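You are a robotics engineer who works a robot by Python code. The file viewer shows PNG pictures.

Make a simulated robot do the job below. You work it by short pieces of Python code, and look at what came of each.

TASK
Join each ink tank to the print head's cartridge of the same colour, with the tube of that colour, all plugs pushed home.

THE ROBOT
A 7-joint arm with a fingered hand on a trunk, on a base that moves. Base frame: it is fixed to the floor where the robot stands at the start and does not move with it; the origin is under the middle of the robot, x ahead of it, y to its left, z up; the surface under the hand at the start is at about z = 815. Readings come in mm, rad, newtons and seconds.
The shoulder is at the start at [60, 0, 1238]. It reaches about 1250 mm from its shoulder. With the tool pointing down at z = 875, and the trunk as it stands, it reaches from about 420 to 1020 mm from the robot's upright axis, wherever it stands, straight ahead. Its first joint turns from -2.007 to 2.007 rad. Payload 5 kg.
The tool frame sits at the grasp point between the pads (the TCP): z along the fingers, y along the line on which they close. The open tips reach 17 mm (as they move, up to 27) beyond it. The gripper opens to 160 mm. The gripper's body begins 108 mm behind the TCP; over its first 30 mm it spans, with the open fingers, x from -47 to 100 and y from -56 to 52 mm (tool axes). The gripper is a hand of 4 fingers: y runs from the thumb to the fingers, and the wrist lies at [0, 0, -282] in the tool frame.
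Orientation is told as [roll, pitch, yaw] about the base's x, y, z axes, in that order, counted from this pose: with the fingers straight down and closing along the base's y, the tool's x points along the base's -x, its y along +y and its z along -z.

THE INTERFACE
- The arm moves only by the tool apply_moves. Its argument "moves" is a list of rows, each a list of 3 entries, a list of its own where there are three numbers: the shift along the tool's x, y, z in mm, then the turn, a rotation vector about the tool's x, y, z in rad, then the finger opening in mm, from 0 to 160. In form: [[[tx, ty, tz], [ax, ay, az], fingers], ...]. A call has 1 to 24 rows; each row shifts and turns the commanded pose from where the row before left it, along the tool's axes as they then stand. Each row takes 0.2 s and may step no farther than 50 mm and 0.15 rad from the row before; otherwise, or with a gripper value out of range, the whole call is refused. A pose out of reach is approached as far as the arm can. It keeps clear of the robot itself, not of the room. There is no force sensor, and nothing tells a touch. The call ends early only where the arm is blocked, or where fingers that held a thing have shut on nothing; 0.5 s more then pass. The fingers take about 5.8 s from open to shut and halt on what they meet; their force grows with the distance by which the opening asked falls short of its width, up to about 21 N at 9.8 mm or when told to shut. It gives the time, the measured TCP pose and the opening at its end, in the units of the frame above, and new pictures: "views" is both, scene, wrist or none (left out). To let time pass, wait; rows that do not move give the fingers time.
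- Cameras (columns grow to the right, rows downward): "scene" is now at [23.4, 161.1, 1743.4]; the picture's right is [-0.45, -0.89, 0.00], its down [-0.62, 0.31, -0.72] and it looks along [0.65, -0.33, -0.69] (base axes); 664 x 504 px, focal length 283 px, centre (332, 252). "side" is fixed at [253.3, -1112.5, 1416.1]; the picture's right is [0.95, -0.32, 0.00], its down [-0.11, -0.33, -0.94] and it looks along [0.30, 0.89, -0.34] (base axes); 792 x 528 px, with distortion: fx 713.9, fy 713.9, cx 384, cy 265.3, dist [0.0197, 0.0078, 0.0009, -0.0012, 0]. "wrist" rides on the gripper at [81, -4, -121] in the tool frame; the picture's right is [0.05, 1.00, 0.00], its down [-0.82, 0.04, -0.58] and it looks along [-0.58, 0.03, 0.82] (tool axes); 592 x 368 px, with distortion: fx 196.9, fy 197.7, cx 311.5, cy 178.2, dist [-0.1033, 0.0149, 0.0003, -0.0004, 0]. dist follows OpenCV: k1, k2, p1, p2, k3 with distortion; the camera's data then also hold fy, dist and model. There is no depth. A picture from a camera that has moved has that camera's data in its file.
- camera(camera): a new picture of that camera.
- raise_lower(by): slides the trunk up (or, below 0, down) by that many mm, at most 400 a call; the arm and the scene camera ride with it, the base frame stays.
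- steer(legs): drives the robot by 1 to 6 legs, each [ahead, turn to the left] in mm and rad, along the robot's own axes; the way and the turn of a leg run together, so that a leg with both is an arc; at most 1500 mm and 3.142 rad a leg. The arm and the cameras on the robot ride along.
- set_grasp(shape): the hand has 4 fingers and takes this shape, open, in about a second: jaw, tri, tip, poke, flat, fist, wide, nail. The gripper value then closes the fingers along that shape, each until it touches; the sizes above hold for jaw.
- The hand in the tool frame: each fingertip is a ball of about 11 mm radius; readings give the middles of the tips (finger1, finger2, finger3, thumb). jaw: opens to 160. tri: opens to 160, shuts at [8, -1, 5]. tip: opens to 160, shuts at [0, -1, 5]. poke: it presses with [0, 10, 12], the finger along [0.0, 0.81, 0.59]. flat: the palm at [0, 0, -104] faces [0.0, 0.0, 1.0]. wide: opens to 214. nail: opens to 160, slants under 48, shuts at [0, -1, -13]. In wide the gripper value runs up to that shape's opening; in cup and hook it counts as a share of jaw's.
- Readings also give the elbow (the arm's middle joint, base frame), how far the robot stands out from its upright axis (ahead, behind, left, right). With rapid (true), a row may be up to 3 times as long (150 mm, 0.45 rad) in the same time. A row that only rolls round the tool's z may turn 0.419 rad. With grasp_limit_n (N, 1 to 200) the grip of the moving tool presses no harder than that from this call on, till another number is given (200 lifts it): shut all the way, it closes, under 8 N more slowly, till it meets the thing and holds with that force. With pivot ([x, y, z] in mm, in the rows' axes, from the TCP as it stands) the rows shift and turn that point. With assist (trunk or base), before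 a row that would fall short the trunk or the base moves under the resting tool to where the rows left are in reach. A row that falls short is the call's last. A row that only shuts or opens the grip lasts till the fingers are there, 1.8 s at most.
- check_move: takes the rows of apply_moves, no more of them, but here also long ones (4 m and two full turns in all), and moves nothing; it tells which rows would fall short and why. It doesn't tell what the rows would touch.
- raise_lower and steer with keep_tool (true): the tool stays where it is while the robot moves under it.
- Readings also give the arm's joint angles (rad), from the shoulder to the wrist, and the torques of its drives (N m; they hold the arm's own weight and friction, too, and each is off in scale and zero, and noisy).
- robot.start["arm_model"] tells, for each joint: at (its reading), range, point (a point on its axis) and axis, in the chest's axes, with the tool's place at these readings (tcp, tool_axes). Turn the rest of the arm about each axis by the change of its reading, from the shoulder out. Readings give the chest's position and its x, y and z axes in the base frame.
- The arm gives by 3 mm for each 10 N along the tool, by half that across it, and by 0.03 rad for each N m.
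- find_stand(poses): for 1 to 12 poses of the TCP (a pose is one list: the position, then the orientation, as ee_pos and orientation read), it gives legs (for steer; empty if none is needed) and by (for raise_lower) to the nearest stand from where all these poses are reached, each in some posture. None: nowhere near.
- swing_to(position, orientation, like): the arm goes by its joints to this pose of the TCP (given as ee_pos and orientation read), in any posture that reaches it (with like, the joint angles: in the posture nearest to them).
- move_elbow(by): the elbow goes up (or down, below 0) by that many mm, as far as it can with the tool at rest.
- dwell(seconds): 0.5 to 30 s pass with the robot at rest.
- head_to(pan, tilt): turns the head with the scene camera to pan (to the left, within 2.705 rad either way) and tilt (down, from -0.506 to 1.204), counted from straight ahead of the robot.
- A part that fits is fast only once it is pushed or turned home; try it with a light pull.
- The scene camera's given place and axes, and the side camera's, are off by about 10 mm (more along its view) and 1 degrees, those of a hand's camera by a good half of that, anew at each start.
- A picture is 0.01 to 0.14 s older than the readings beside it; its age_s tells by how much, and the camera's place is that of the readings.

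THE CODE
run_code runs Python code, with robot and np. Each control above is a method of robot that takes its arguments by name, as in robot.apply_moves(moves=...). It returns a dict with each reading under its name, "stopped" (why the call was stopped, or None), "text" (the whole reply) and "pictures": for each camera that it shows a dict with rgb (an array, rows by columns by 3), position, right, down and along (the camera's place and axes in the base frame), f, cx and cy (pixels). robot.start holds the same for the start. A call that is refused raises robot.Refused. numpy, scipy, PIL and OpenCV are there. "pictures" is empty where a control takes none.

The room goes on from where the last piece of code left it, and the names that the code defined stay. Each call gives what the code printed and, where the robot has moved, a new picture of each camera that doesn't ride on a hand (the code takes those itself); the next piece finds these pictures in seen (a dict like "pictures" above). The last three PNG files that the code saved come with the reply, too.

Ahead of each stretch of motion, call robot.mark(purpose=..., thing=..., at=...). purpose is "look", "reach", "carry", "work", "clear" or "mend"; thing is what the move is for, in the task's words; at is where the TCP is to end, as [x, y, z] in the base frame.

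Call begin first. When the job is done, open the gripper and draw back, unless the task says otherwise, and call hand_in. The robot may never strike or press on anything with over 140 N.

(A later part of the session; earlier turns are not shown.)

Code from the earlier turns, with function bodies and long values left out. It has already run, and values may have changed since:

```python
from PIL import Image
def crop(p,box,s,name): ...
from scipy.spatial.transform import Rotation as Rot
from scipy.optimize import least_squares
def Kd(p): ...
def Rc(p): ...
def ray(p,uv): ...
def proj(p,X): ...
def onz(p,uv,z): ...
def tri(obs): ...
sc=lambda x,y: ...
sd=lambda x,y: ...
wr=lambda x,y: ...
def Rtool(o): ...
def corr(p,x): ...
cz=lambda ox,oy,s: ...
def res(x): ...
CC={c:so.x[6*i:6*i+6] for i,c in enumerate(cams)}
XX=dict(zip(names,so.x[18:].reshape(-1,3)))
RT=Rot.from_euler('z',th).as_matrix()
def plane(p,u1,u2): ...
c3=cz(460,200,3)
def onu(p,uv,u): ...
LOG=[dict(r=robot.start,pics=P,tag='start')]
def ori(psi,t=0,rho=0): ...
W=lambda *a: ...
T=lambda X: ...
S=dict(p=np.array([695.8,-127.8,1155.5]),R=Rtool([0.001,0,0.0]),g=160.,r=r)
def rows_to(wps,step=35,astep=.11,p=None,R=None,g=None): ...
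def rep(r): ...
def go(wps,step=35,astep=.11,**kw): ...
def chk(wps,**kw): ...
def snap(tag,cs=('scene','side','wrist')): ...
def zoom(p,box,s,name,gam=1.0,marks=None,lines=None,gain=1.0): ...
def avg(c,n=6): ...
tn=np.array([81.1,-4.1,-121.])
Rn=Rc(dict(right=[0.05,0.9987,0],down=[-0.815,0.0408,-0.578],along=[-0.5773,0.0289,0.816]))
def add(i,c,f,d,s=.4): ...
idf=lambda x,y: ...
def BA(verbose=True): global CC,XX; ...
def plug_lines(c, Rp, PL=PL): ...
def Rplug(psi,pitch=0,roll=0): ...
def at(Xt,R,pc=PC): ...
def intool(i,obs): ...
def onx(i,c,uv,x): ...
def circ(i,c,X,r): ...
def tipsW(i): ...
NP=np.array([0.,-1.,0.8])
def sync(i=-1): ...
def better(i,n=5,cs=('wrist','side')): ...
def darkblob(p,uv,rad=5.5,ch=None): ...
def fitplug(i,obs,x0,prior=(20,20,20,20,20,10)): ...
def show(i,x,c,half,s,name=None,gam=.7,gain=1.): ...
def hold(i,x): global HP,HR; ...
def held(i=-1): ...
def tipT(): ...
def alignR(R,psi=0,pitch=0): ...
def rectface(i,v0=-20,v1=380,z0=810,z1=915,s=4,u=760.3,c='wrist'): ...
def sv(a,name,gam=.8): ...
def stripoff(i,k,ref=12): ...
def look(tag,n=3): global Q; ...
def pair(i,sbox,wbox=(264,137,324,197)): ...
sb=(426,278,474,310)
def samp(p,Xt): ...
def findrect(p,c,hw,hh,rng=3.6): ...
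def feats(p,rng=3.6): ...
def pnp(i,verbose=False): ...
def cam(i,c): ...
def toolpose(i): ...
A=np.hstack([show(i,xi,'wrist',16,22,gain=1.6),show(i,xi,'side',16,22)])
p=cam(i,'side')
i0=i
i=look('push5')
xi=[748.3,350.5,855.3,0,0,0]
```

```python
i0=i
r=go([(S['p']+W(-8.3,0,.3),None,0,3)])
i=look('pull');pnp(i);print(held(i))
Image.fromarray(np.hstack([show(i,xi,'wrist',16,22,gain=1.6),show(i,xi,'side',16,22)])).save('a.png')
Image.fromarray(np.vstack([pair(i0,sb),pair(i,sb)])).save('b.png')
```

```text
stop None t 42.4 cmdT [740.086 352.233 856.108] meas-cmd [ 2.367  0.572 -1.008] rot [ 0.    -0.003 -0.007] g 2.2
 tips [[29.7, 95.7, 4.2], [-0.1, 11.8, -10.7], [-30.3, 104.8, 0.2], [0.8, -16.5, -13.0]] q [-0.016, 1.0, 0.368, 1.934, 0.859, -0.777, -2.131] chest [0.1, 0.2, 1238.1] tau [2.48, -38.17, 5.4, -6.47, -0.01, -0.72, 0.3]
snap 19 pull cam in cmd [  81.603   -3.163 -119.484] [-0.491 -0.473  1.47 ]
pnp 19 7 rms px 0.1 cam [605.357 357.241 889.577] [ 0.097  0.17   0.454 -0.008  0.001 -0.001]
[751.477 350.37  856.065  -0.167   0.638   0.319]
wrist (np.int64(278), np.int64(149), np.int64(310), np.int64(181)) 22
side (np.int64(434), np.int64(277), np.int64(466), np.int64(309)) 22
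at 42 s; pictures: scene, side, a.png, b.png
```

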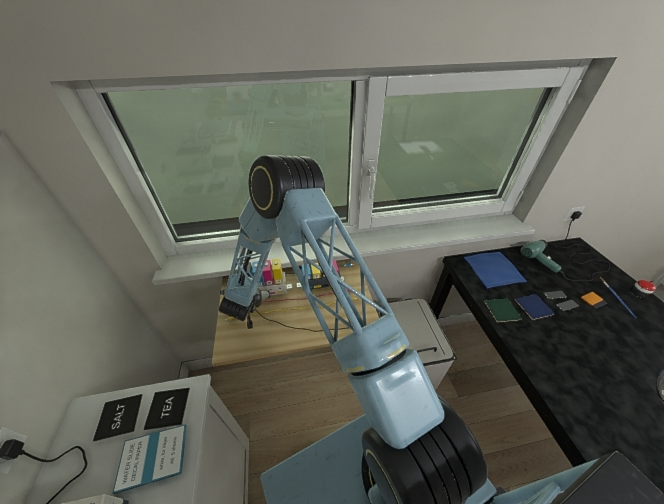

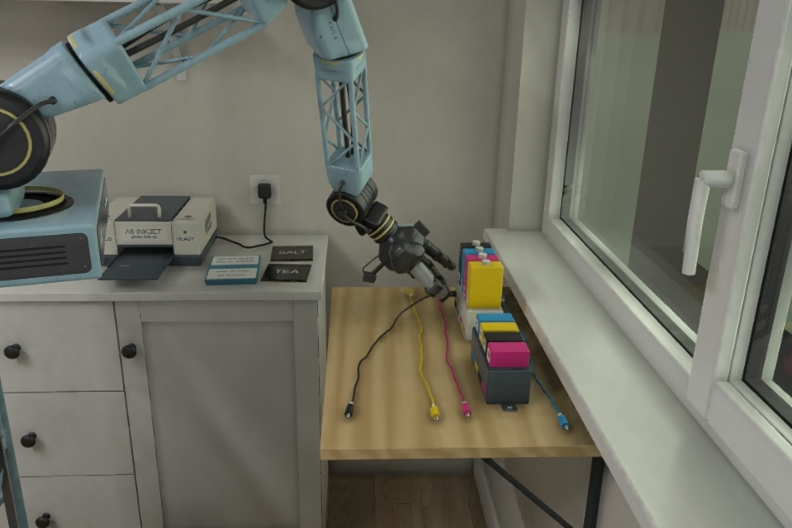

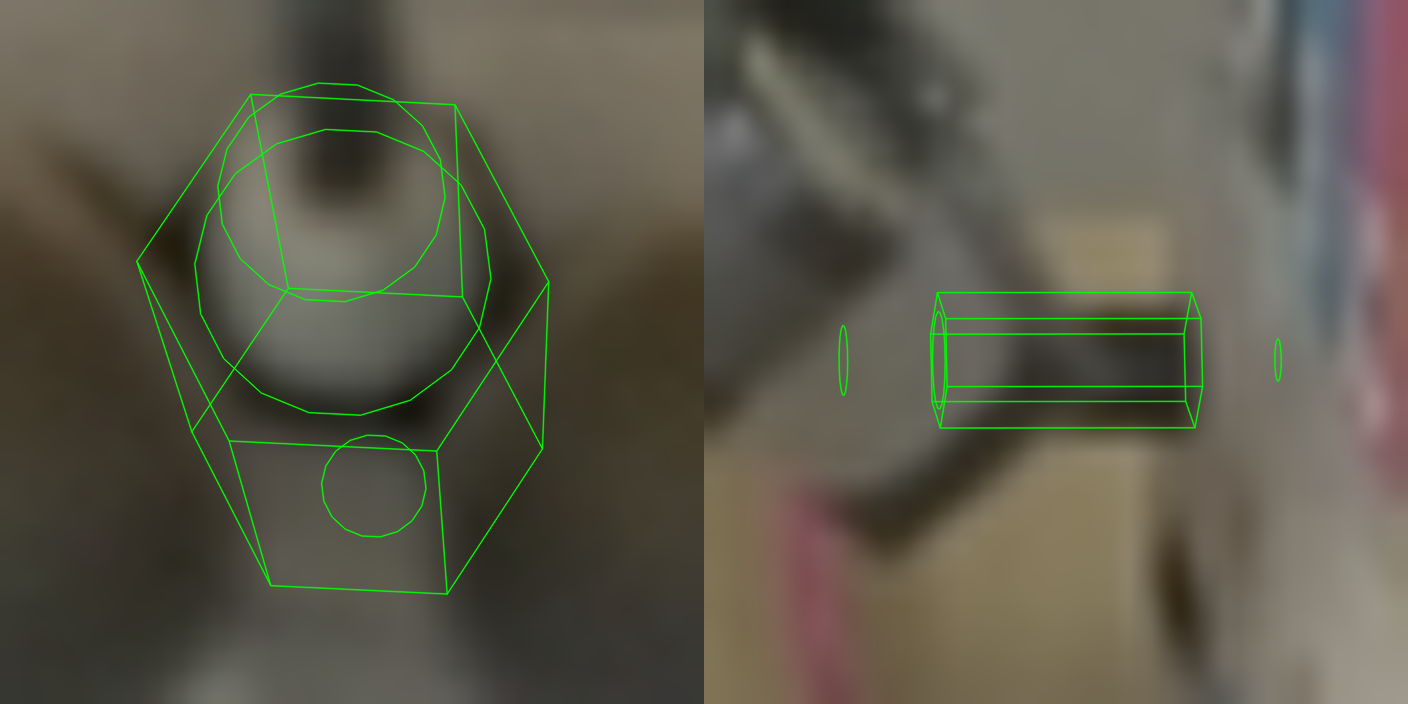

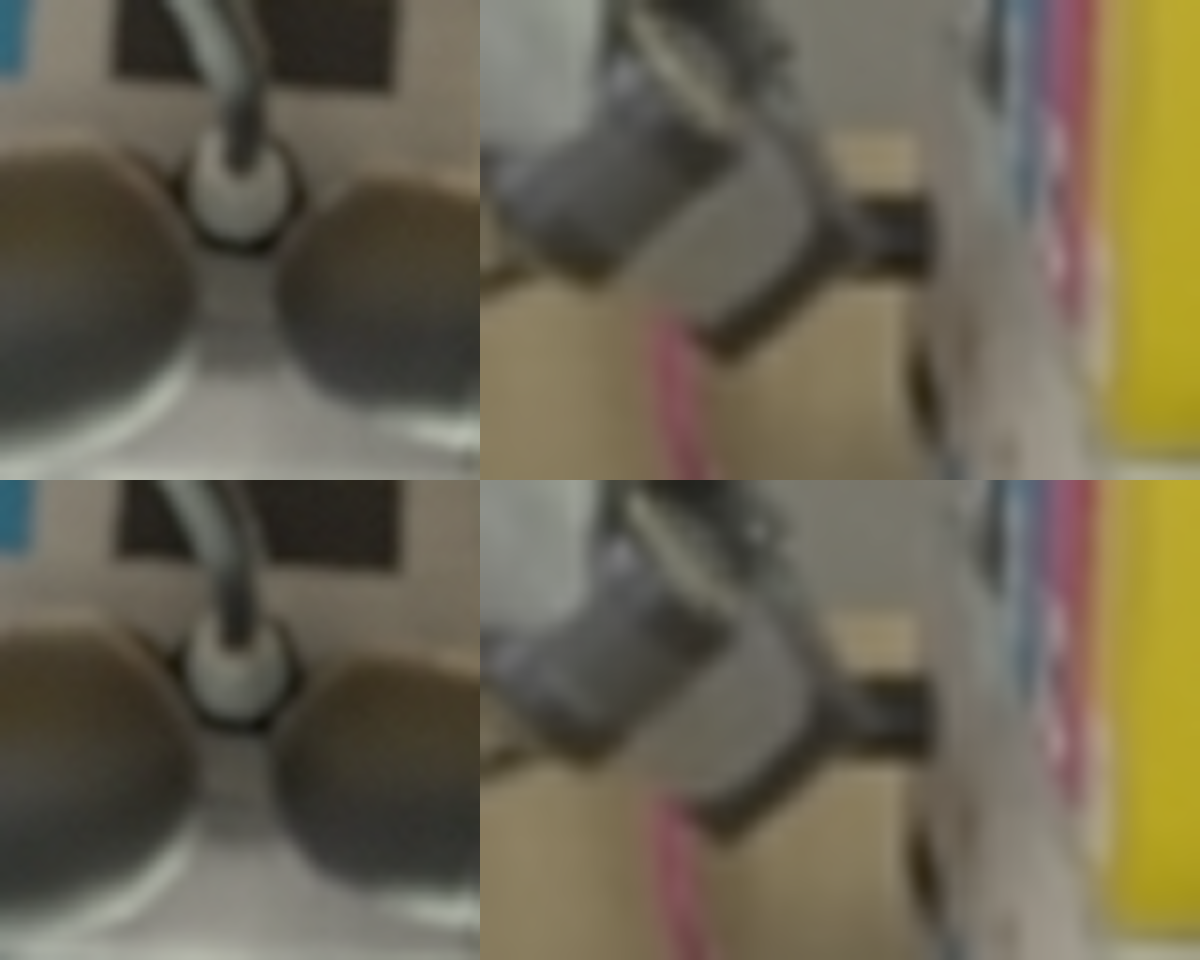

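```python
zoom(LOG[12]['pics']['wrist'],(300,120,440,230),9,'a.png',.8)
zoom(LOG[19]['pics']['wrist'],(0,0,592,368),2.4,'b.png',.8)
zoom(LOG[0]['pics']['side'],(520,370,620,470),10,'c.png',.8);
```

```text
at 42 s; pictures: a.png, b.png, c.png
```

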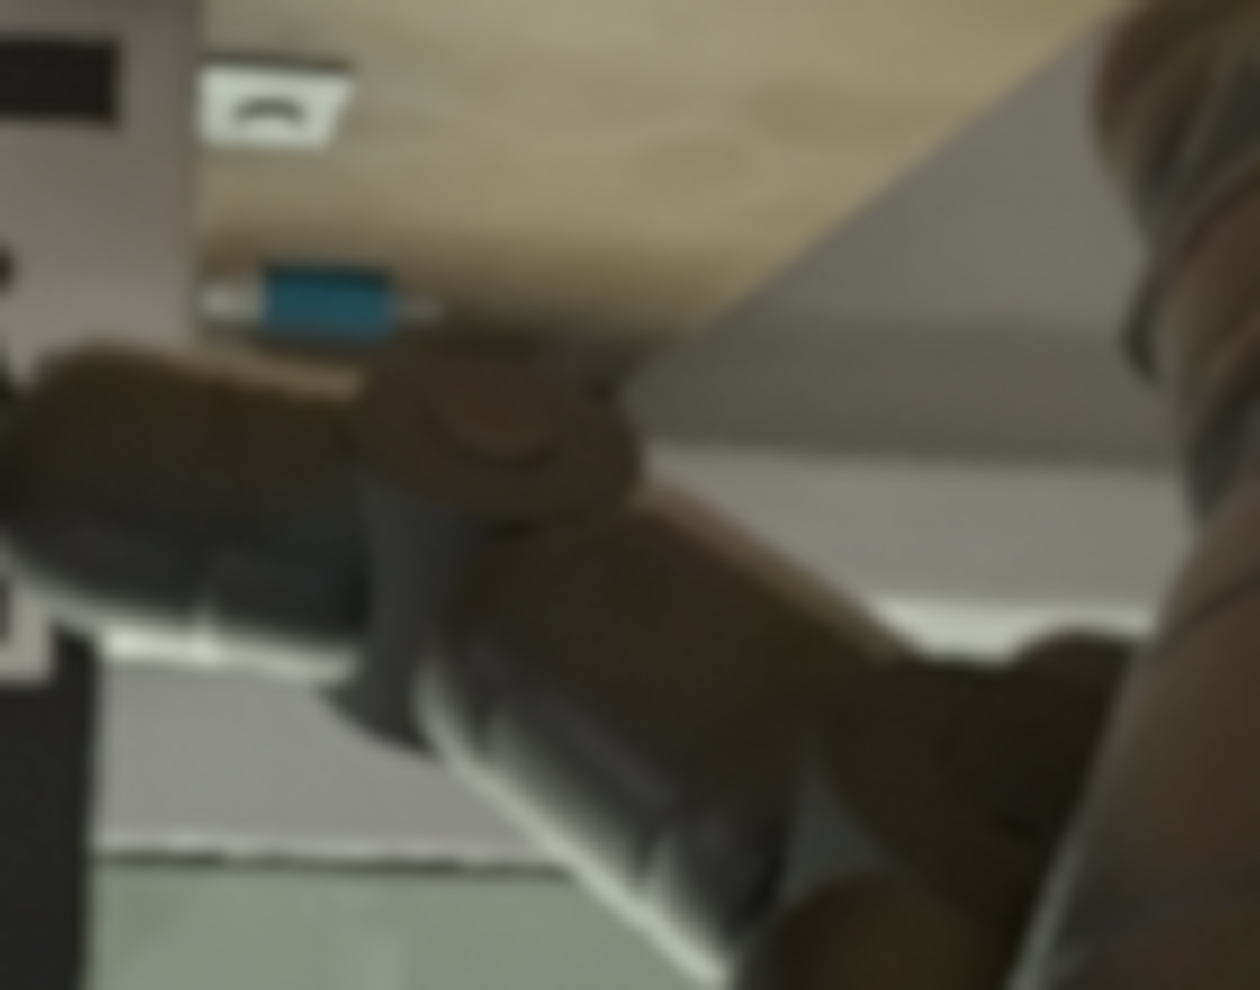

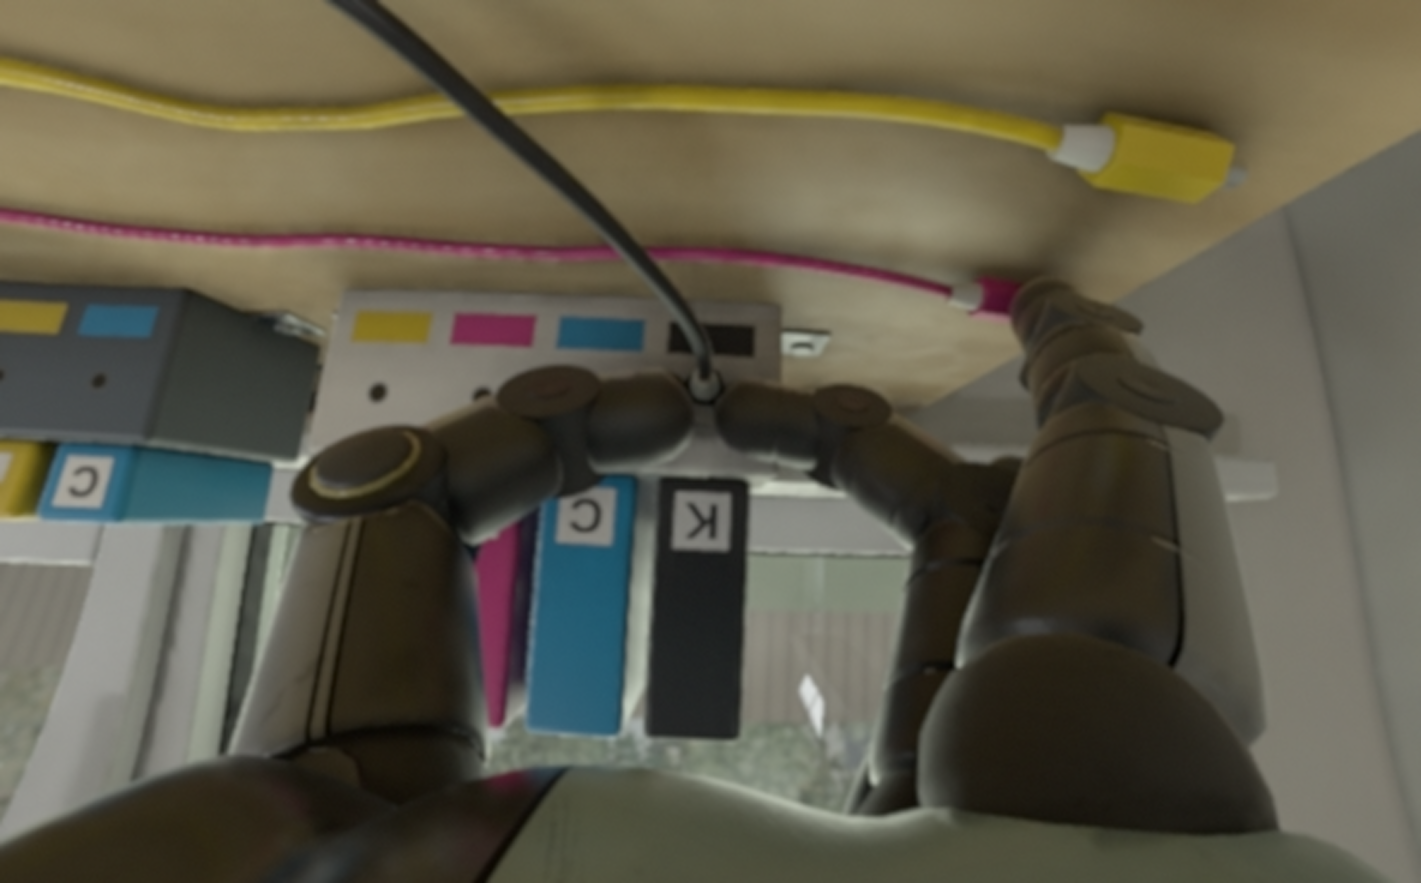

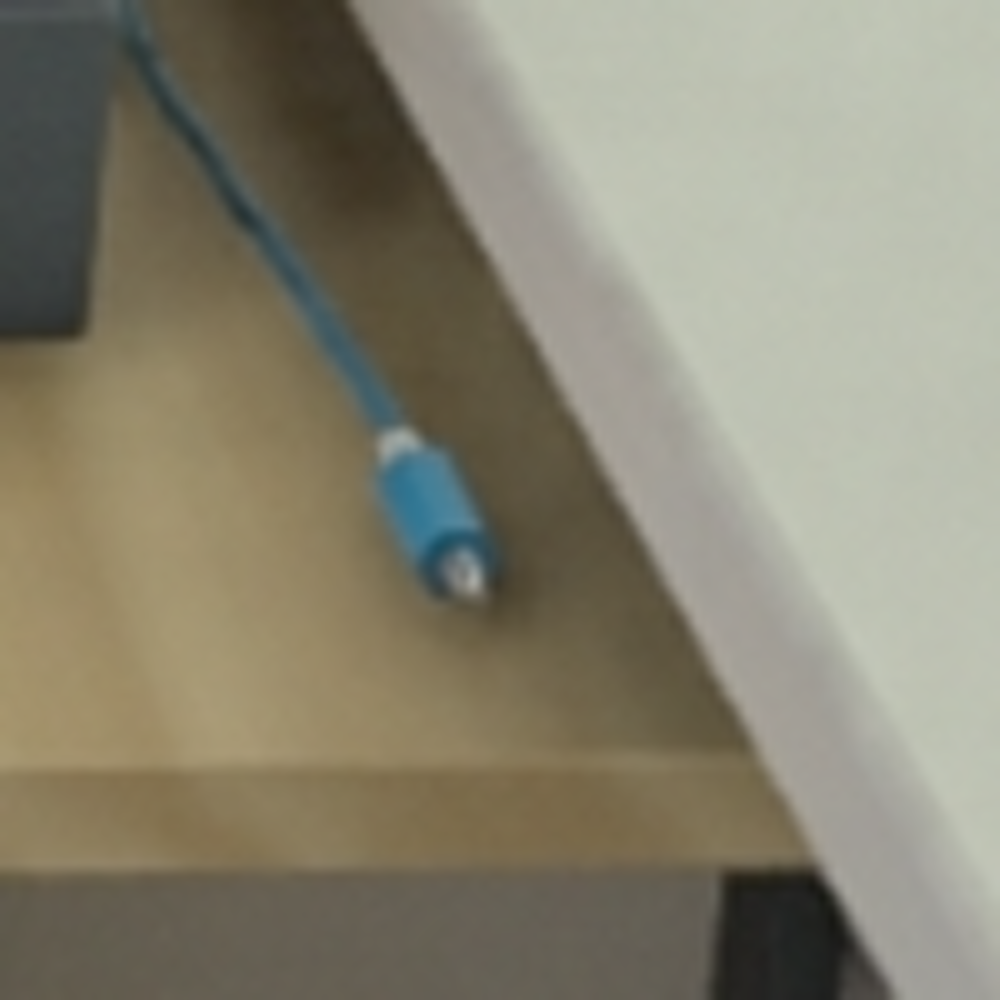

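```python
ZT=815.5;ZH=855.0
a9=cz(300,120,9);c10=cz(520,370,10);ps=cam(0,'side');pw=cam(12,'wrist')
for nm,s1,s2,ws in [('bot',(350,0),(895,1000),[(700,446),(1150,470)]),('top',(470,0),(1000,900),[(900,598),(1130,608)])]:
    n,o=plane(ps,c10(*s1),c10(*s2))
    for uv in ws:
        oo,v=ray(pw,a9(*uv));X=T(oo+v*((o-oo)@n)/(v@n));print(nm,X)
    print('  ',T(onz(ps,c10(*s1),X[2])),T(onz(ps,c10(*s2),X[2])))
print('cyan R',T(onz(ps,c10(458,562),821)),T(onz(ps,c10(408,470),821)),'edge',T(onz(ps,c10(500,762),ZT)),'head corner',T(onz(ps,c10(88,338),ZT)))
print('cyan L',T(onz(pw,a9(262,302),821)),T(onz(pw,a9(392,307),821)))
for uv in [(330,320),(230,190),(130,30)]: print(T(onz(ps,c10(*uv),817.5)))
print('wall', T(onz(ps,c3(147,90),875)),'frame',T(onz(ps,c3(255,105),875)),T(onz(ps,c3(680,625),875)))
print('tank top',onu(cam(19,'wrist'),(695/2.4,737/2.4),763.3),'head top',onu(cam(19,'wrist'),(85/2.4,519/2.4),763.3))
for uv in [(350,407),(348,419)]: print('black R',T(onz(cam(19,'side'),uv,821)))
```

```text
bot [886.675 483.092 842.754]
bot [886.967 576.895 842.538]
   [886.032  46.566 842.538] [ 885.554 -224.863  842.538]
top [887.028 522.756 870.296]
top [886.838 570.766 870.31 ]
   [888.998  -4.211 870.31 ] [ 889.891 -241.93   870.31 ]
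cyan R [868.265 -88.472 821.   ] [867.662 -63.134 821.   ] edge [ 862.687 -131.838  815.5  ] head corner [829.512 -15.257 815.5  ]
cyan L [880.586 397.112 821.   ] [879.296 421.416 821.   ]
[869.064 -13.558 817.5  ]
[863.187  27.466 817.5  ]
[859.422  81.858 817.5  ]
wall [946.03  724.165 875.   ] frame [1028.617  683.343  875.   ] [1027.412 -127.3    875.   ]
tank top [763.3   352.011 961.638] head top [763.3   126.251 906.679]
black R [543.351 -31.024 821.   ]
black R [540.424 -65.07  821.   ]
at 42 s; pictures: none, as the robot has not moved
```

```python
def handcaps(g=16,sag=0.):
    d=(g-16)/2
    ch={'th':[((0,-21-d,-14),12.3),((0,-45-d,-18),13),((0,-65-d*.6,-57),16),((0,-38,-110),16)],
        'f2':[((0,18.4+d,-12),10.5),((0,43+d,-19),11.5),((0,58+d*.6,-55),13),((0,45,-112),14)]}
    for n,x in (('f1',30),('f3',-30)):
        ch[n]=[((x,124-20*sag,-14.5+15*sag),10.5),((x,109-15*sag,-35+11*sag),12),((x,86-7*sag,-65+6*sag),13),((x,45,-112),14)]
    P_=[];
    for n,c in ch.items():
        for j in range(3):
            for s in np.linspace(0,1,9): P_.append((n+str(j),np.array(c[j][0])*(1-s)+np.array(c[j+1][0])*s,c[j][1]*(1-s)+c[j+1][1]*s))
    for x in np.linspace(-35,35,5):
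        for y in np.linspace(-42,42,5):
            for z in (-119,-136,-152): P_.append(('palm',np.array([x,y,z]),15))
    P_.append(('cam',np.array([88,-4,-128]),19))
    for z in (-190,-230): P_.append(('wrist',np.array([0,0,z]),40))
    P_.append(('wrist',np.array([0,0,-282]),65))
    return [p[0] for p in P_],np.array([p[1] for p in P_],float),np.array([p[2] for p in P_])
BOX=dict(table=([500,-132,790],[925,485,ZT]),sill=([886,-1200,842.5],[1030,745,871]),head=([760.3,-15.6,ZT],[829.5,144.4,879]),cart=([763.3,-8.2,879],[826.5,137,907]),
 hold=([760.3,213.5,ZT],[829.5,373.5,879]),tanks=([763.3,221,879],[826.5,366,969]),win=([1020,-1200,871],[1100,745,2200]),handle=([955,-195,1090],[1030,-160,1260]))
for k in ['yR','mR','yL','mL']: c_=T(XX[k]);BOX[k]=(c_-[6.4,20,6],c_+[6.4,20,5])
BOX['kR']=([535,-73,ZT],[548,-31,826.5]);BOX['pK']=([727,344,849.5],[760,357,860.5])
def clear(p,R,g=16,sag=0.,lim=15,pr=True):
    n,Pt,rr=handcaps(g,sag);X=(Pt@R.T+p)@RT;out={}
    for k,(lo,hi) in BOX.items():
        q=np.maximum(np.array(lo)-X,X-np.array(hi));d=np.linalg.norm(np.maximum(q,0),axis=1)+np.minimum(q.max(1),0)-rr
        for part in set(n):
            m=min(d[j] for j in range(len(n)) if n[j]==part)
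            if m<lim: out[k+':'+part]=round(float(m),1)
    if pr: print(dict(sorted(out.items(),key=lambda a:a[1])))
    return out
def pathclear(wps,sag=0.,lim=12):
    p,R=S['p'],S['R'];g=S['g']
    for wp in wps:
        R1=R if wp[1] is None else wp[1];g=g if wp[2] is None else wp[2];rv=Rot.from_matrix(R.T@R1).as_rotvec();o={}
        for s in np.linspace(0,1,13)[1:]:
            for k,v in clear(p+(wp[0]-p)*s,R@Rot.from_rotvec(rv*s).as_matrix(),max(g,4),sag,lim,False).items(): o[k]=min(v,o.get(k,99))
        print(T(wp[0]).round(),dict(sorted(o.items(),key=lambda a:a[1])));p,R=wp[0],R1
F3=np.array([-30,123.6,-14.3])
Rr=ori(-58,-45,3)
wps=[(S['p']+W(-6,0,30),None,16),(W(680,290,960),ori(-10,30,3),16),(W(690,20,990),ori(-45,-20,3),16),(at([850,-114,870],Rr,F3),Rr,16),(at([868,-114,829],Rr,F3),Rr,16),(at([880,-112,827],Rr,F3),Rr,16),(at([880,-99,827],Rr,F3),Rr,16),(at([870,-74,827],Rr,F3),Rr,16),(at([812,-70,827],Rr,F3),Rr,16)]
pathclear(wps);chk(wps)
Rv=ori(70,0,8)
clear(at([797,-72,ZT+1.5],Rv,NP),Rv)
chk(wps+[(W(770,-130,930),None,16),(W(770,-100,950),ori(20,-10,5),16),(at([797,-72,ZT+1.5],Rv,NP),Rv,16),(W(800,-75,950),Rv,0),(W(835,-75,1340),Rv,0),(W(700,-60,1390),Rv,0),(W(560,375,1380),Rv,0),(W(560,375,1310),Rv,0),(W(625,-98,820),ori(90,0,8),0)])
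```

```text
[734. 352. 886.] {'pK:th0': 3.0, 'pK:f20': 4.6}
[680. 290. 960.] {}
[690.  20. 990.] {}
[ 728. -153.  875.] {}
[ 746. -153.  834.] {'table:f30': 3.2, 'sill:f30': 10.2, 'sill:f31': 11.3}
[ 758. -151.  832.] {'sill:f30': -0.7, 'sill:f31': -0.6, 'table:f30': 1.2, 'sill:f32': 7.4}
[ 758. -138.  832.] {'sill:f30': -0.7, 'sill:f31': -0.6, 'table:f30': 1.2, 'sill:f32': 7.4}
[ 748. -113.  832.] {'sill:f30': 0.1, 'sill:f31': 0.2, 'table:f30': 1.2, 'sill:f32': 8.3}
[ 690. -109.  832.] {'table:f30': 1.2, 'head:f10': 9.0}
every row is in reach
fingertips at the last pose, as now bent (base frame): [[715.0, -246.0, 855.0], [643.0, -299.0, 840.0], [738.0, -287.0, 816.0], [617.0, -308.0, 840.0]]
{'table:th1': 1.0, 'table:th0': 1.0, 'sill:th2': 5.9, 'sill:th1': 5.9, 'cart:f32': 6.1, 'table:f20': 6.4, 'yR:f10': 11.9}
Traceback (most recent call last):
  File "code37", line 45, in <module>
    chk(wps+[(W(770,-130,930),None,16),(W(770,-100,950),ori(20,-10,5),16),(at([797,-72,ZT+1.5],Rv,NP),Rv,16),(W(800,-75,950),Rv,0),(W(835,-75,1340),Rv,0),(W(700,-60,1390),Rv,0),(W(560,375,1380),Rv,0),(W(560,375,1310),Rv,0),(W(625,-98,820),ori(90,0,8),0)])
    ~~~^^^^^^^^^^^^^^^^^^^^^^^^^^^^^^^^^^^^^^^^^^^^^^^^^^^^^^^^^^^^^^^^^^^^^^^^^^^^^^^^^^^^^^^^^^^^^^^^^^^^^^^^^^^^^^^^^^^^^^^^^^^^^^^^^^^^^^^^^^^^^^^^^^^^^^^^^^^^^^^^^^^^^^^^^^^^^^^^^^^^^^^^^^^^^^^^^^^^^^^^^^^^^^^^^^^^^^^^^^^^^^^^^^^^^^^^^^^^^^^^^^^^^^^^
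  File "code8", line 33, in chk
    rows,_,_,_=rows_to(wps,step=150,astep=.5,**kw);print(robot.check_move(moves=rows)['text'])
                                                         ~~~~~~~~~~~~~~~~^^^^^^^^^^^^
Refused: the rows must be a list of 1 to 24 entries
at 42 s; pictures: scene, side
```

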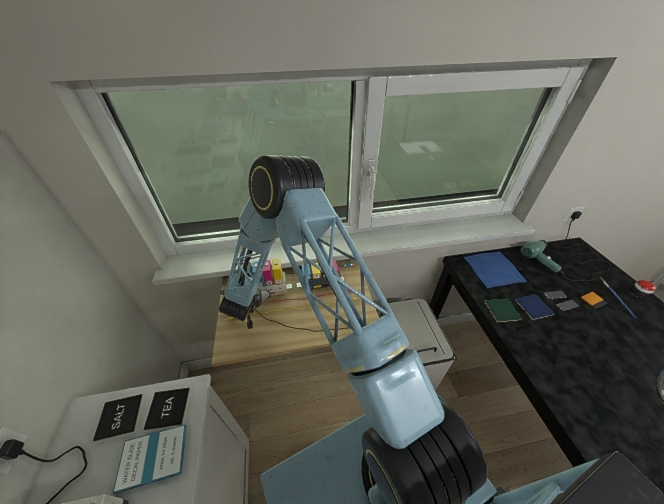

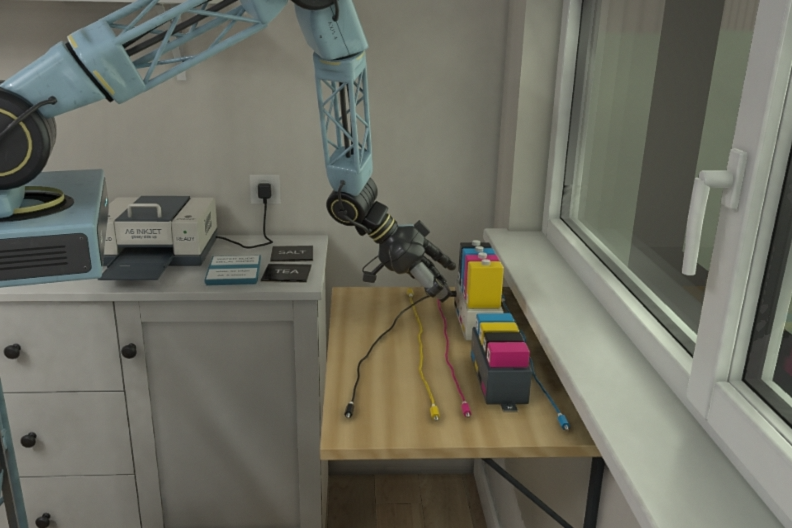

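```python
def chk(wps,**kw):
    rows,_,_,_=rows_to([w[:3] for w in wps],step=700,astep=2,**kw);print(robot.check_move(moves=rows)['text'])
for psi in (-60,-68,-76):
  for t in (-35,-45,-52):
    for rho in (3,8,14):
        R=ori(psi,t,rho);o=clear(at([883,-88,826.7],R,F3),R,lim=8,pr=False);o2=clear(at([812,-70,826.7],R,F3),R,lim=8,pr=False)
        o.pop('table:f30');o2.pop('table:f30')
        print(psi,t,rho,sorted(o.items(),key=lambda a:a[1])[:3],sorted(o2.items(),key=lambda a:a[1])[:2])
chk(wps[:5]+[(W(770,-130,930),None,16),(W(770,-100,950),ori(20,-10,5),16),(at([797,-72,ZT+1.5],Rv,NP),Rv,16),(W(800,-75,950),Rv,0),(W(835,-75,1340),Rv,0),(W(700,-60,1390),Rv,0),(W(560,375,1380),Rv,0),(W(560,375,1310),Rv,0),(W(625,-98,820),ori(90,0,8),0)])
```

```text
-60 -35 3 [('sill:f30', -2.4), ('sill:f31', -1.5)] [('head:f10', 2.1)]
-60 -35 8 [('table:th0', -1.5), ('sill:f30', -1.1), ('sill:f31', -0.3)] [('table:th0', -5.0), ('table:th1', -4.5)]
-60 -35 14 [('table:f20', -9.9), ('table:th0', -5.5), ('sill:f30', 0.3)] [('table:th0', -20.2), ('table:th1', -10.2)]
-60 -45 3 [('sill:f30', -2.9), ('sill:f31', -2.8), ('sill:f32', 6.2)] []
-60 -45 8 [('sill:f31', -1.5), ('sill:f30', -1.5), ('table:th0', 3.6)] [('table:th0', -1.1), ('table:th1', 0.3)]
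-60 -45 14 [('table:f20', -5.7), ('table:th0', -2.2), ('sill:f30', 0.1)] [('table:th0', -16.6), ('table:th1', -6.4)]
-60 -52 3 [('sill:f31', -3.1), ('sill:f30', -3.1), ('sill:f32', 4.0)] []
-60 -52 8 [('sill:f31', -1.7), ('sill:f30', -1.7), ('sill:f32', 6.0)] [('table:th0', 1.4), ('table:th1', 3.6)]
-60 -52 14 [('table:f20', -3.2), ('sill:f31', 0.0), ('sill:f30', 0.0)] [('table:th0', -14.0), ('table:th1', -3.5)]
-68 -35 3 [('sill:f30', -0.8), ('sill:f31', 0.9)] [('head:f10', -1.0)]
-68 -35 8 [('table:th1', -5.2), ('table:th0', -5.2), ('sill:f30', 0.3)] [('table:th1', -5.2), ('table:th0', -5.2)]
-68 -35 14 [('table:th0', -20.9), ('table:th1', -14.7), ('table:f20', -9.9)] [('table:th1', -23.0), ('table:th0', -23.0)]
-68 -45 3 [('sill:f30', -0.8), ('sill:f31', -0.1)] [('head:f10', 5.4)]
-68 -45 8 [('table:th0', -1.5), ('table:th1', -1.4), ('sill:f30', 0.5)] [('table:th1', -1.7), ('table:th0', -1.7)]
-68 -45 14 [('table:th0', -17.1), ('table:th1', -10.8), ('table:f20', -5.7)] [('table:th1', -19.5), ('table:th0', -19.5)]
-68 -52 3 [('sill:f30', -0.5), ('sill:f31', -0.3)] []
-68 -52 8 [('sill:f30', 0.8), ('table:th0', 1.0), ('sill:f31', 1.0)] [('table:th1', 0.4), ('table:th0', 0.4)]
-68 -52 14 [('table:th0', -14.8), ('table:th1', -7.8), ('table:f20', -3.2)] [('table:th1', -17.4), ('table:th0', -17.4)]
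-76 -35 3 [('sill:f30', 0.4), ('sill:f31', 3.1), ('sill:f10', 5.7)] [('head:f10', -3.3), ('yR:th0', 3.5)]
-76 -35 8 [('table:th1', -5.2), ('table:th0', -5.2), ('table:f20', 1.2)] [('table:th1', -5.2), ('table:th0', -5.2)]
-76 -35 14 [('table:th1', -23.0), ('table:th0', -23.0), ('table:f20', -9.9)] [('table:th1', -23.0), ('table:th0', -23.0)]
-76 -45 3 [('sill:f30', 0.8), ('sill:f31', 2.5), ('sill:f10', 4.5)] [('head:f10', 3.3)]
-76 -45 8 [('table:th1', -1.7), ('table:th0', -1.7), ('sill:f30', 1.8)] [('table:th1', -1.7), ('table:th0', -1.7)]
-76 -45 14 [('table:th1', -19.5), ('table:th0', -19.5), ('table:f20', -5.7)] [('table:th1', -19.5), ('table:th0', -19.5)]
-76 -52 3 [('sill:f30', 1.3), ('sill:f31', 2.4), ('sill:f10', 3.8)] []
-76 -52 8 [('table:th1', 0.4), ('table:th0', 0.4), ('sill:f30', 2.3)] [('table:th1', 0.4), ('table:th0', 0.4)]
-76 -52 14 [('table:th1', -17.4), ('table:th0', -17.4), ('table:f20', -3.2)] [('table:th1', -17.4), ('table:th0', -17.4)]
every row is in reach
fingertips at the last pose, as now bent (base frame): [[471.0, -267.0, 829.0], [561.0, -262.0, 832.0], [479.0, -207.0, 834.0], [588.0, -270.0, 830.0]]
at 42 s; pictures: scene, side
```

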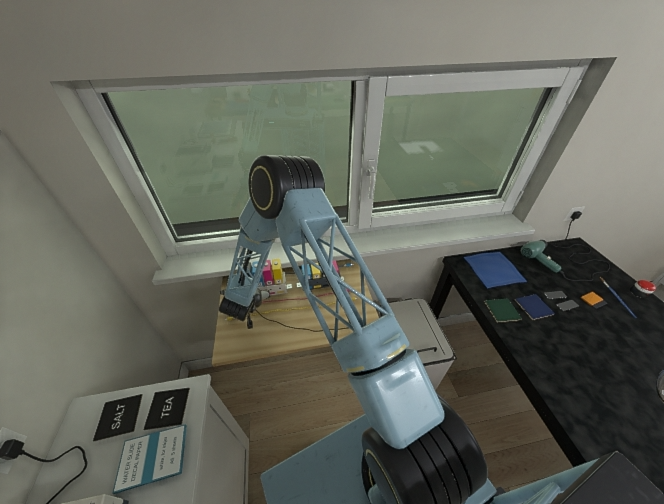

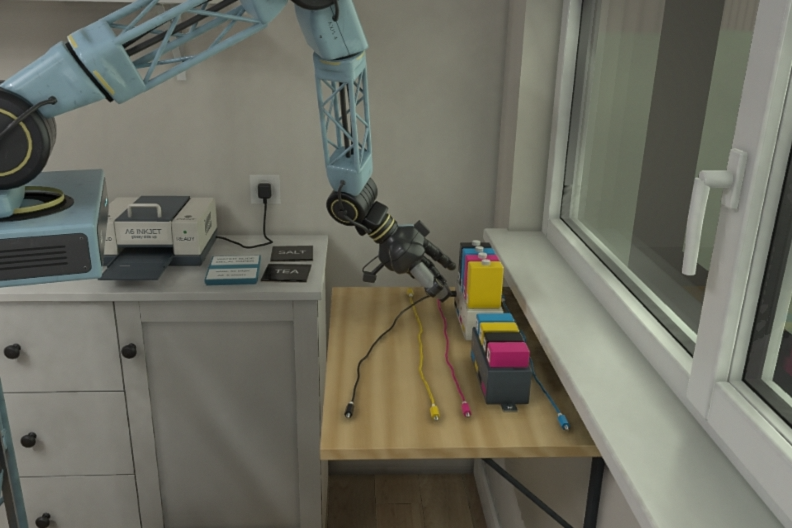

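```python
Rr=ori(-74,-48,6)
robot.mark(purpose='clear',thing='black tube, plug in the black tank',at=list(S['p']+W(-6,0,32)))
r=go([(S['p']+W(1.5,0,0),None,0),(S['p']+W(1.5,0,0),None,16),(S['p']+W(-6,0,32),None,16,11)])
robot.mark(purpose='reach',thing='cyan tube, plug by the sill',at=list(at([864,-113,831],Rr,F3)))
wps=[(W(680,290,960),ori(-12,30,3),16),(W(690,20,985),ori(-55,-22,4),16),(at([845,-112,880],Rr,F3),Rr,16),(at([864,-113,832],Rr,F3),Rr,16,14)]
pathclear(wps)
r=go(wps,step=32,astep=.11)
Q=snap('prerake');i=len(LOG)-1
zoom(Q['wrist'],(0,0,592,368),2,'a.png',.8)
zoom(Q['scene'],(230,230,420,360),6,'b.png',.8);
```

```text
stop None t 44.8 cmdT [734.086 352.233 888.108] meas-cmd [-1.195  1.245  0.692] rot [ 0.    -0.003 -0.007] g 16.6
 tips [[30.1, 122.6, -12.8], [-0.2, 18.7, -12.0], [-30.1, 124.9, -15.0], [0.1, -20.6, -13.5]] q [-0.014, 0.934, 0.38, 1.974, 0.901, -0.763, -2.155] chest [-0.3, 0.3, 1238.6] tau [3.91, -37.94, 5.84, -13.06, -0.75, -0.99, 0.33]
[680. 290. 960.] {}
[690.  20. 985.] {}
[ 717. -117.  880.] {}
[ 736. -118.  832.] {'table:f30': 6.2, 'table:th0': 11.1}
stop None t 53.8 cmdT [ 736.098 -117.737  831.736] meas-cmd [-3.831  1.699  0.264] rot [-0.001 -0.002 -0.005] g 16.6
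 tips [[30.1, 122.6, -12.8], [-0.2, 18.7, -12.0], [-30.1, 124.9, -15.0], [0.1, -20.6, -13.5]] q [0.663, 1.225, -0.106, 1.293, 0.778, 1.326, -1.244] chest [-0.2, 1.3, 1237.2] tau [3.13, -46.23, 0.12, -13.7, 0.7, 1.33, 0.05]
snap 20 prerake cam in cmd [  83.243   -7.184 -119.153] [-0.496 -0.464  1.471]
at 54 s; pictures: scene, side, a.png, b.png
```

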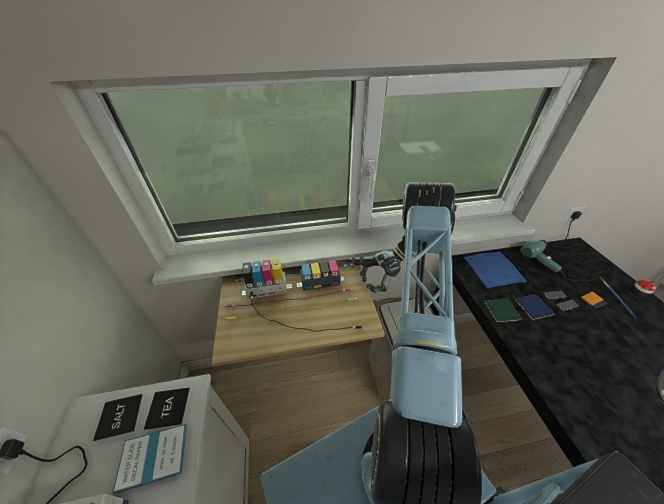

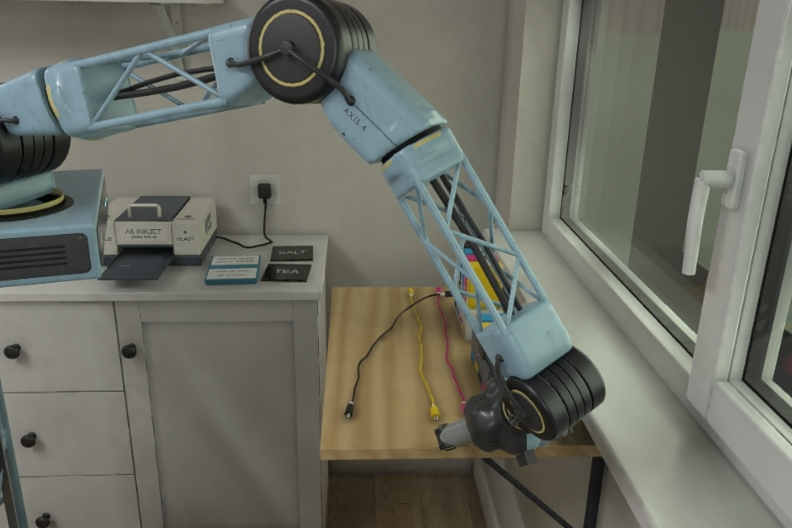

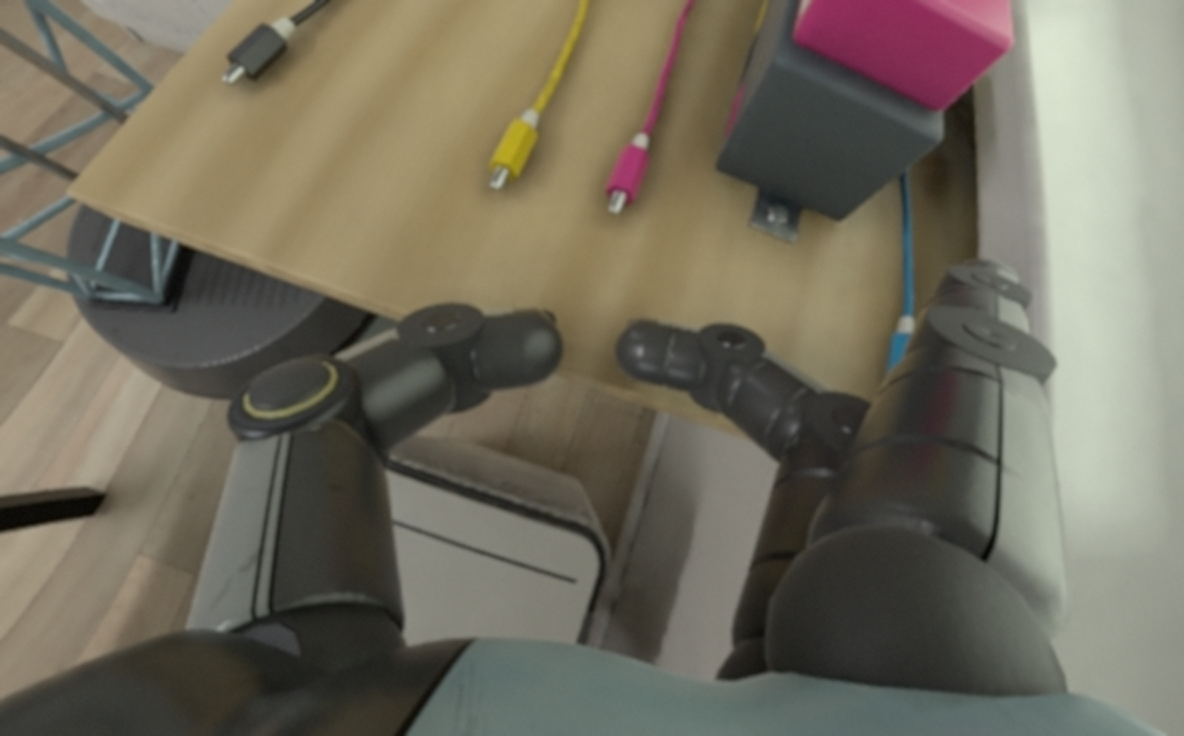

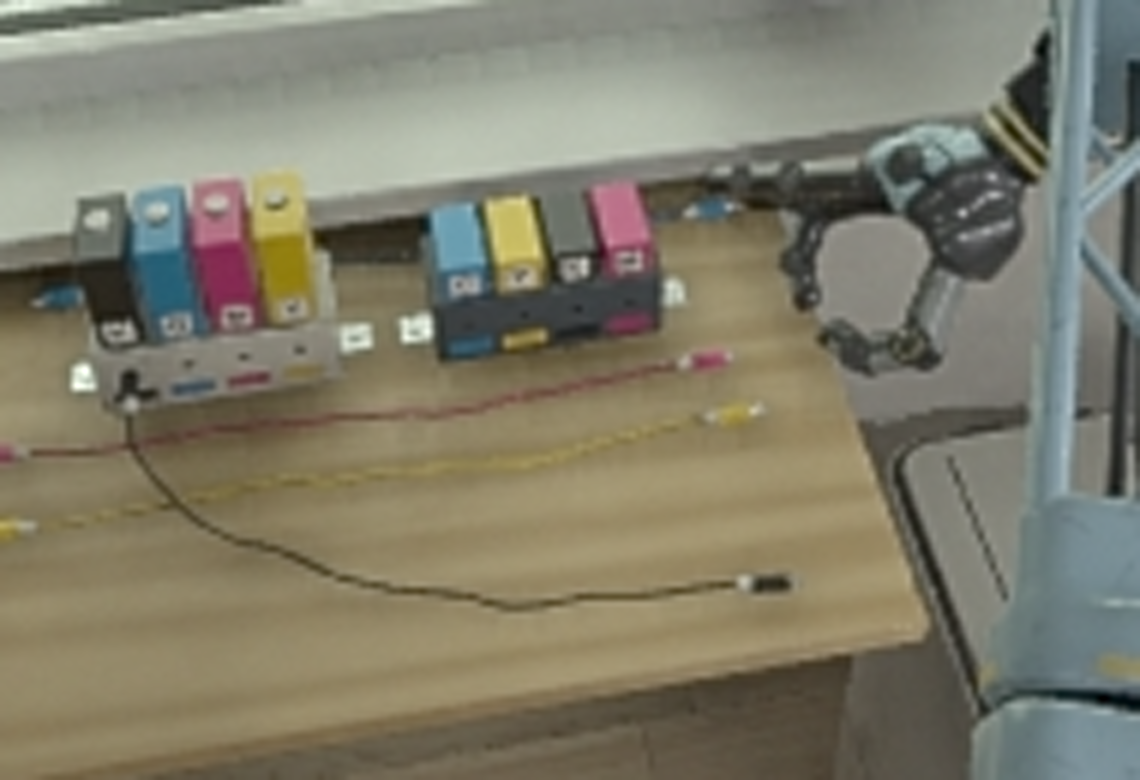

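```python
def rawtool(i):
    w=LOG[i]['pics']['wrist'];R=Rc(w)@Rn.T;return np.array(w['position'])-R@tn,R
HIST=[]
def addhist(i):
    l=LOG[i];HIST.append([l['p'].copy(),l['R'].copy(),np.array(l['r']['ee_pos']),Rtool(l['r']['orientation'])]);HIST.append([l['p'].copy(),l['R'].copy(),*rawtool(i)])
def resync():
    c=S['p'].copy()
    def ap(x,p,R): G=Rot.from_rotvec(x[3:]).as_matrix();return c+G@(p-c)+x[:3],G@R
    def res(x):
        r=[]
        for p,R,pm,Rm in HIST:
            p2,R2=ap(x,p,R);r+=list((pm-p2)/1.)+list(Rot.from_matrix(Rm@R2.T).as_rotvec()/.004)
        return r
    so=least_squares(res,np.zeros(6),x_scale='jac');x=so.x
    for h in HIST: h[0],h[1]=ap(x,h[0],h[1])
    S['p'],S['R']=ap(x,S['p'],S['R']);print('resync',T(x[:3]),T(x[3:]),'rms',so.fun.std().round(2))
for j in (12,13,20): addhist(j)
resync()
def camcmd(i=-1):
    q=dict(LOG[i]['pics']['wrist']);q['position']=S['p']+S['R']@tn;q['right'],q['down'],q['along']=(S['R']@Rn).T;return corr(q,CC['wrist'])
p=camcmd();print('f3',T(S['p']+S['R']@np.array(r['fingertips'][2])))
for n,uv,z in [('c rear',(904,333),821),('tube',(906,180),817.5),('head FR',(718,167),ZT),('head BR',(840,220),ZT),('sill',(975,100),842.5),('sill',(978,250),842.5),('silltop',(1030,60),871),('silltop',(1048,290),871),('m',(629,173),821),('y',(514,146),821),('k',(257,50),821),('corner',(67,195),ZT)]: print(n,T(onz(p,wr(*uv),z)))
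```

```text
resync [-2.696  0.851 -0.195] [-0.001  0.001 -0.004] rms 0.97
f3 [ 862.688 -112.925  832.247]
c rear [866.763 -65.702 821.   ]
tube [863.355  25.647 817.5  ]
head FR [762.204 -15.681 815.5  ]
head BR [828.494 -16.661 815.5  ]
sill [883.876  74.263 842.5  ]
sill [884.115 -23.738 842.5  ]
silltop [884.254  70.35  871.   ]
silltop [884.88  -55.903 871.   ]
m [724.439 -41.55  821.   ]
y [674.172 -48.136 821.   ]
k [541.231 -39.351 821.   ]
corner [ 504.497 -131.442  815.5  ]
at 54 s; pictures: none, as the robot has not moved
```

```python
F3=np.array(r['fingertips'][2])
robot.mark(purpose='work',thing='cyan tube, draw its plug out from the sill',at=list(at([812,-72,827],ori(-58,-45,3),F3)))
R2=ori(-66,-47,4)
wps=[(at([878.5,-112,827.2],Rr,F3),Rr,16,6),(at([879,-98.5,827],Rr,F3),Rr,16,5),(at([864,-97,827],R2,F3),R2,16,4)]
pathclear(wps)
r=go(wps)
Q=snap('rake1');i=len(LOG)-1;addhist(i)
zoom(Q['wrist'],(296,40,592,240),4,'a.png',.8)
zoom(avg('scene',4),(320,245,380,295),18,'b.png',.8);
```

```text
[ 749. -117.  826.] {'table:f30': 0.8, 'table:th0': 5.7, 'sill:f30': 5.9, 'table:th1': 7.8, 'sill:f31': 8.3, 'table:f20': 10.3, 'table:f31': 11.4}
[ 750. -103.  826.] {'table:f30': 0.6, 'table:th1': 5.0, 'table:th0': 5.0, 'sill:f30': 5.6, 'sill:f31': 7.8, 'table:f20': 10.1, 'table:f31': 11.2}
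[ 737. -119.  830.] {'table:f30': 0.7, 'table:th1': 5.5, 'table:th0': 5.5, 'sill:f30': 6.4, 'sill:f31': 8.7, 'table:f20': 10.4, 'table:f31': 11.3}
stop None t 56.6 cmdT [ 736.614 -119.237  830.042] meas-cmd [-1.411 -0.117  0.158] rot [-0.    -0.005 -0.004] g 16.6
 tips [[30.1, 122.6, -12.8], [-0.2, 18.7, -12.0], [-30.1, 124.9, -15.0], [0.1, -20.6, -13.5]] q [0.628, 1.269, -0.12, 1.18, 0.679, 1.412, -1.234] chest [-0.0, 1.1, 1237.2] tau [3.1, -47.22, -0.61, -14.69, 0.6, 1.44, 0.02]
snap 21 rake1 cam in cmd [  80.541   -5.077 -120.897] [-0.497 -0.464  1.468]
at 57 s; pictures: scene, side, a.png, b.png
```

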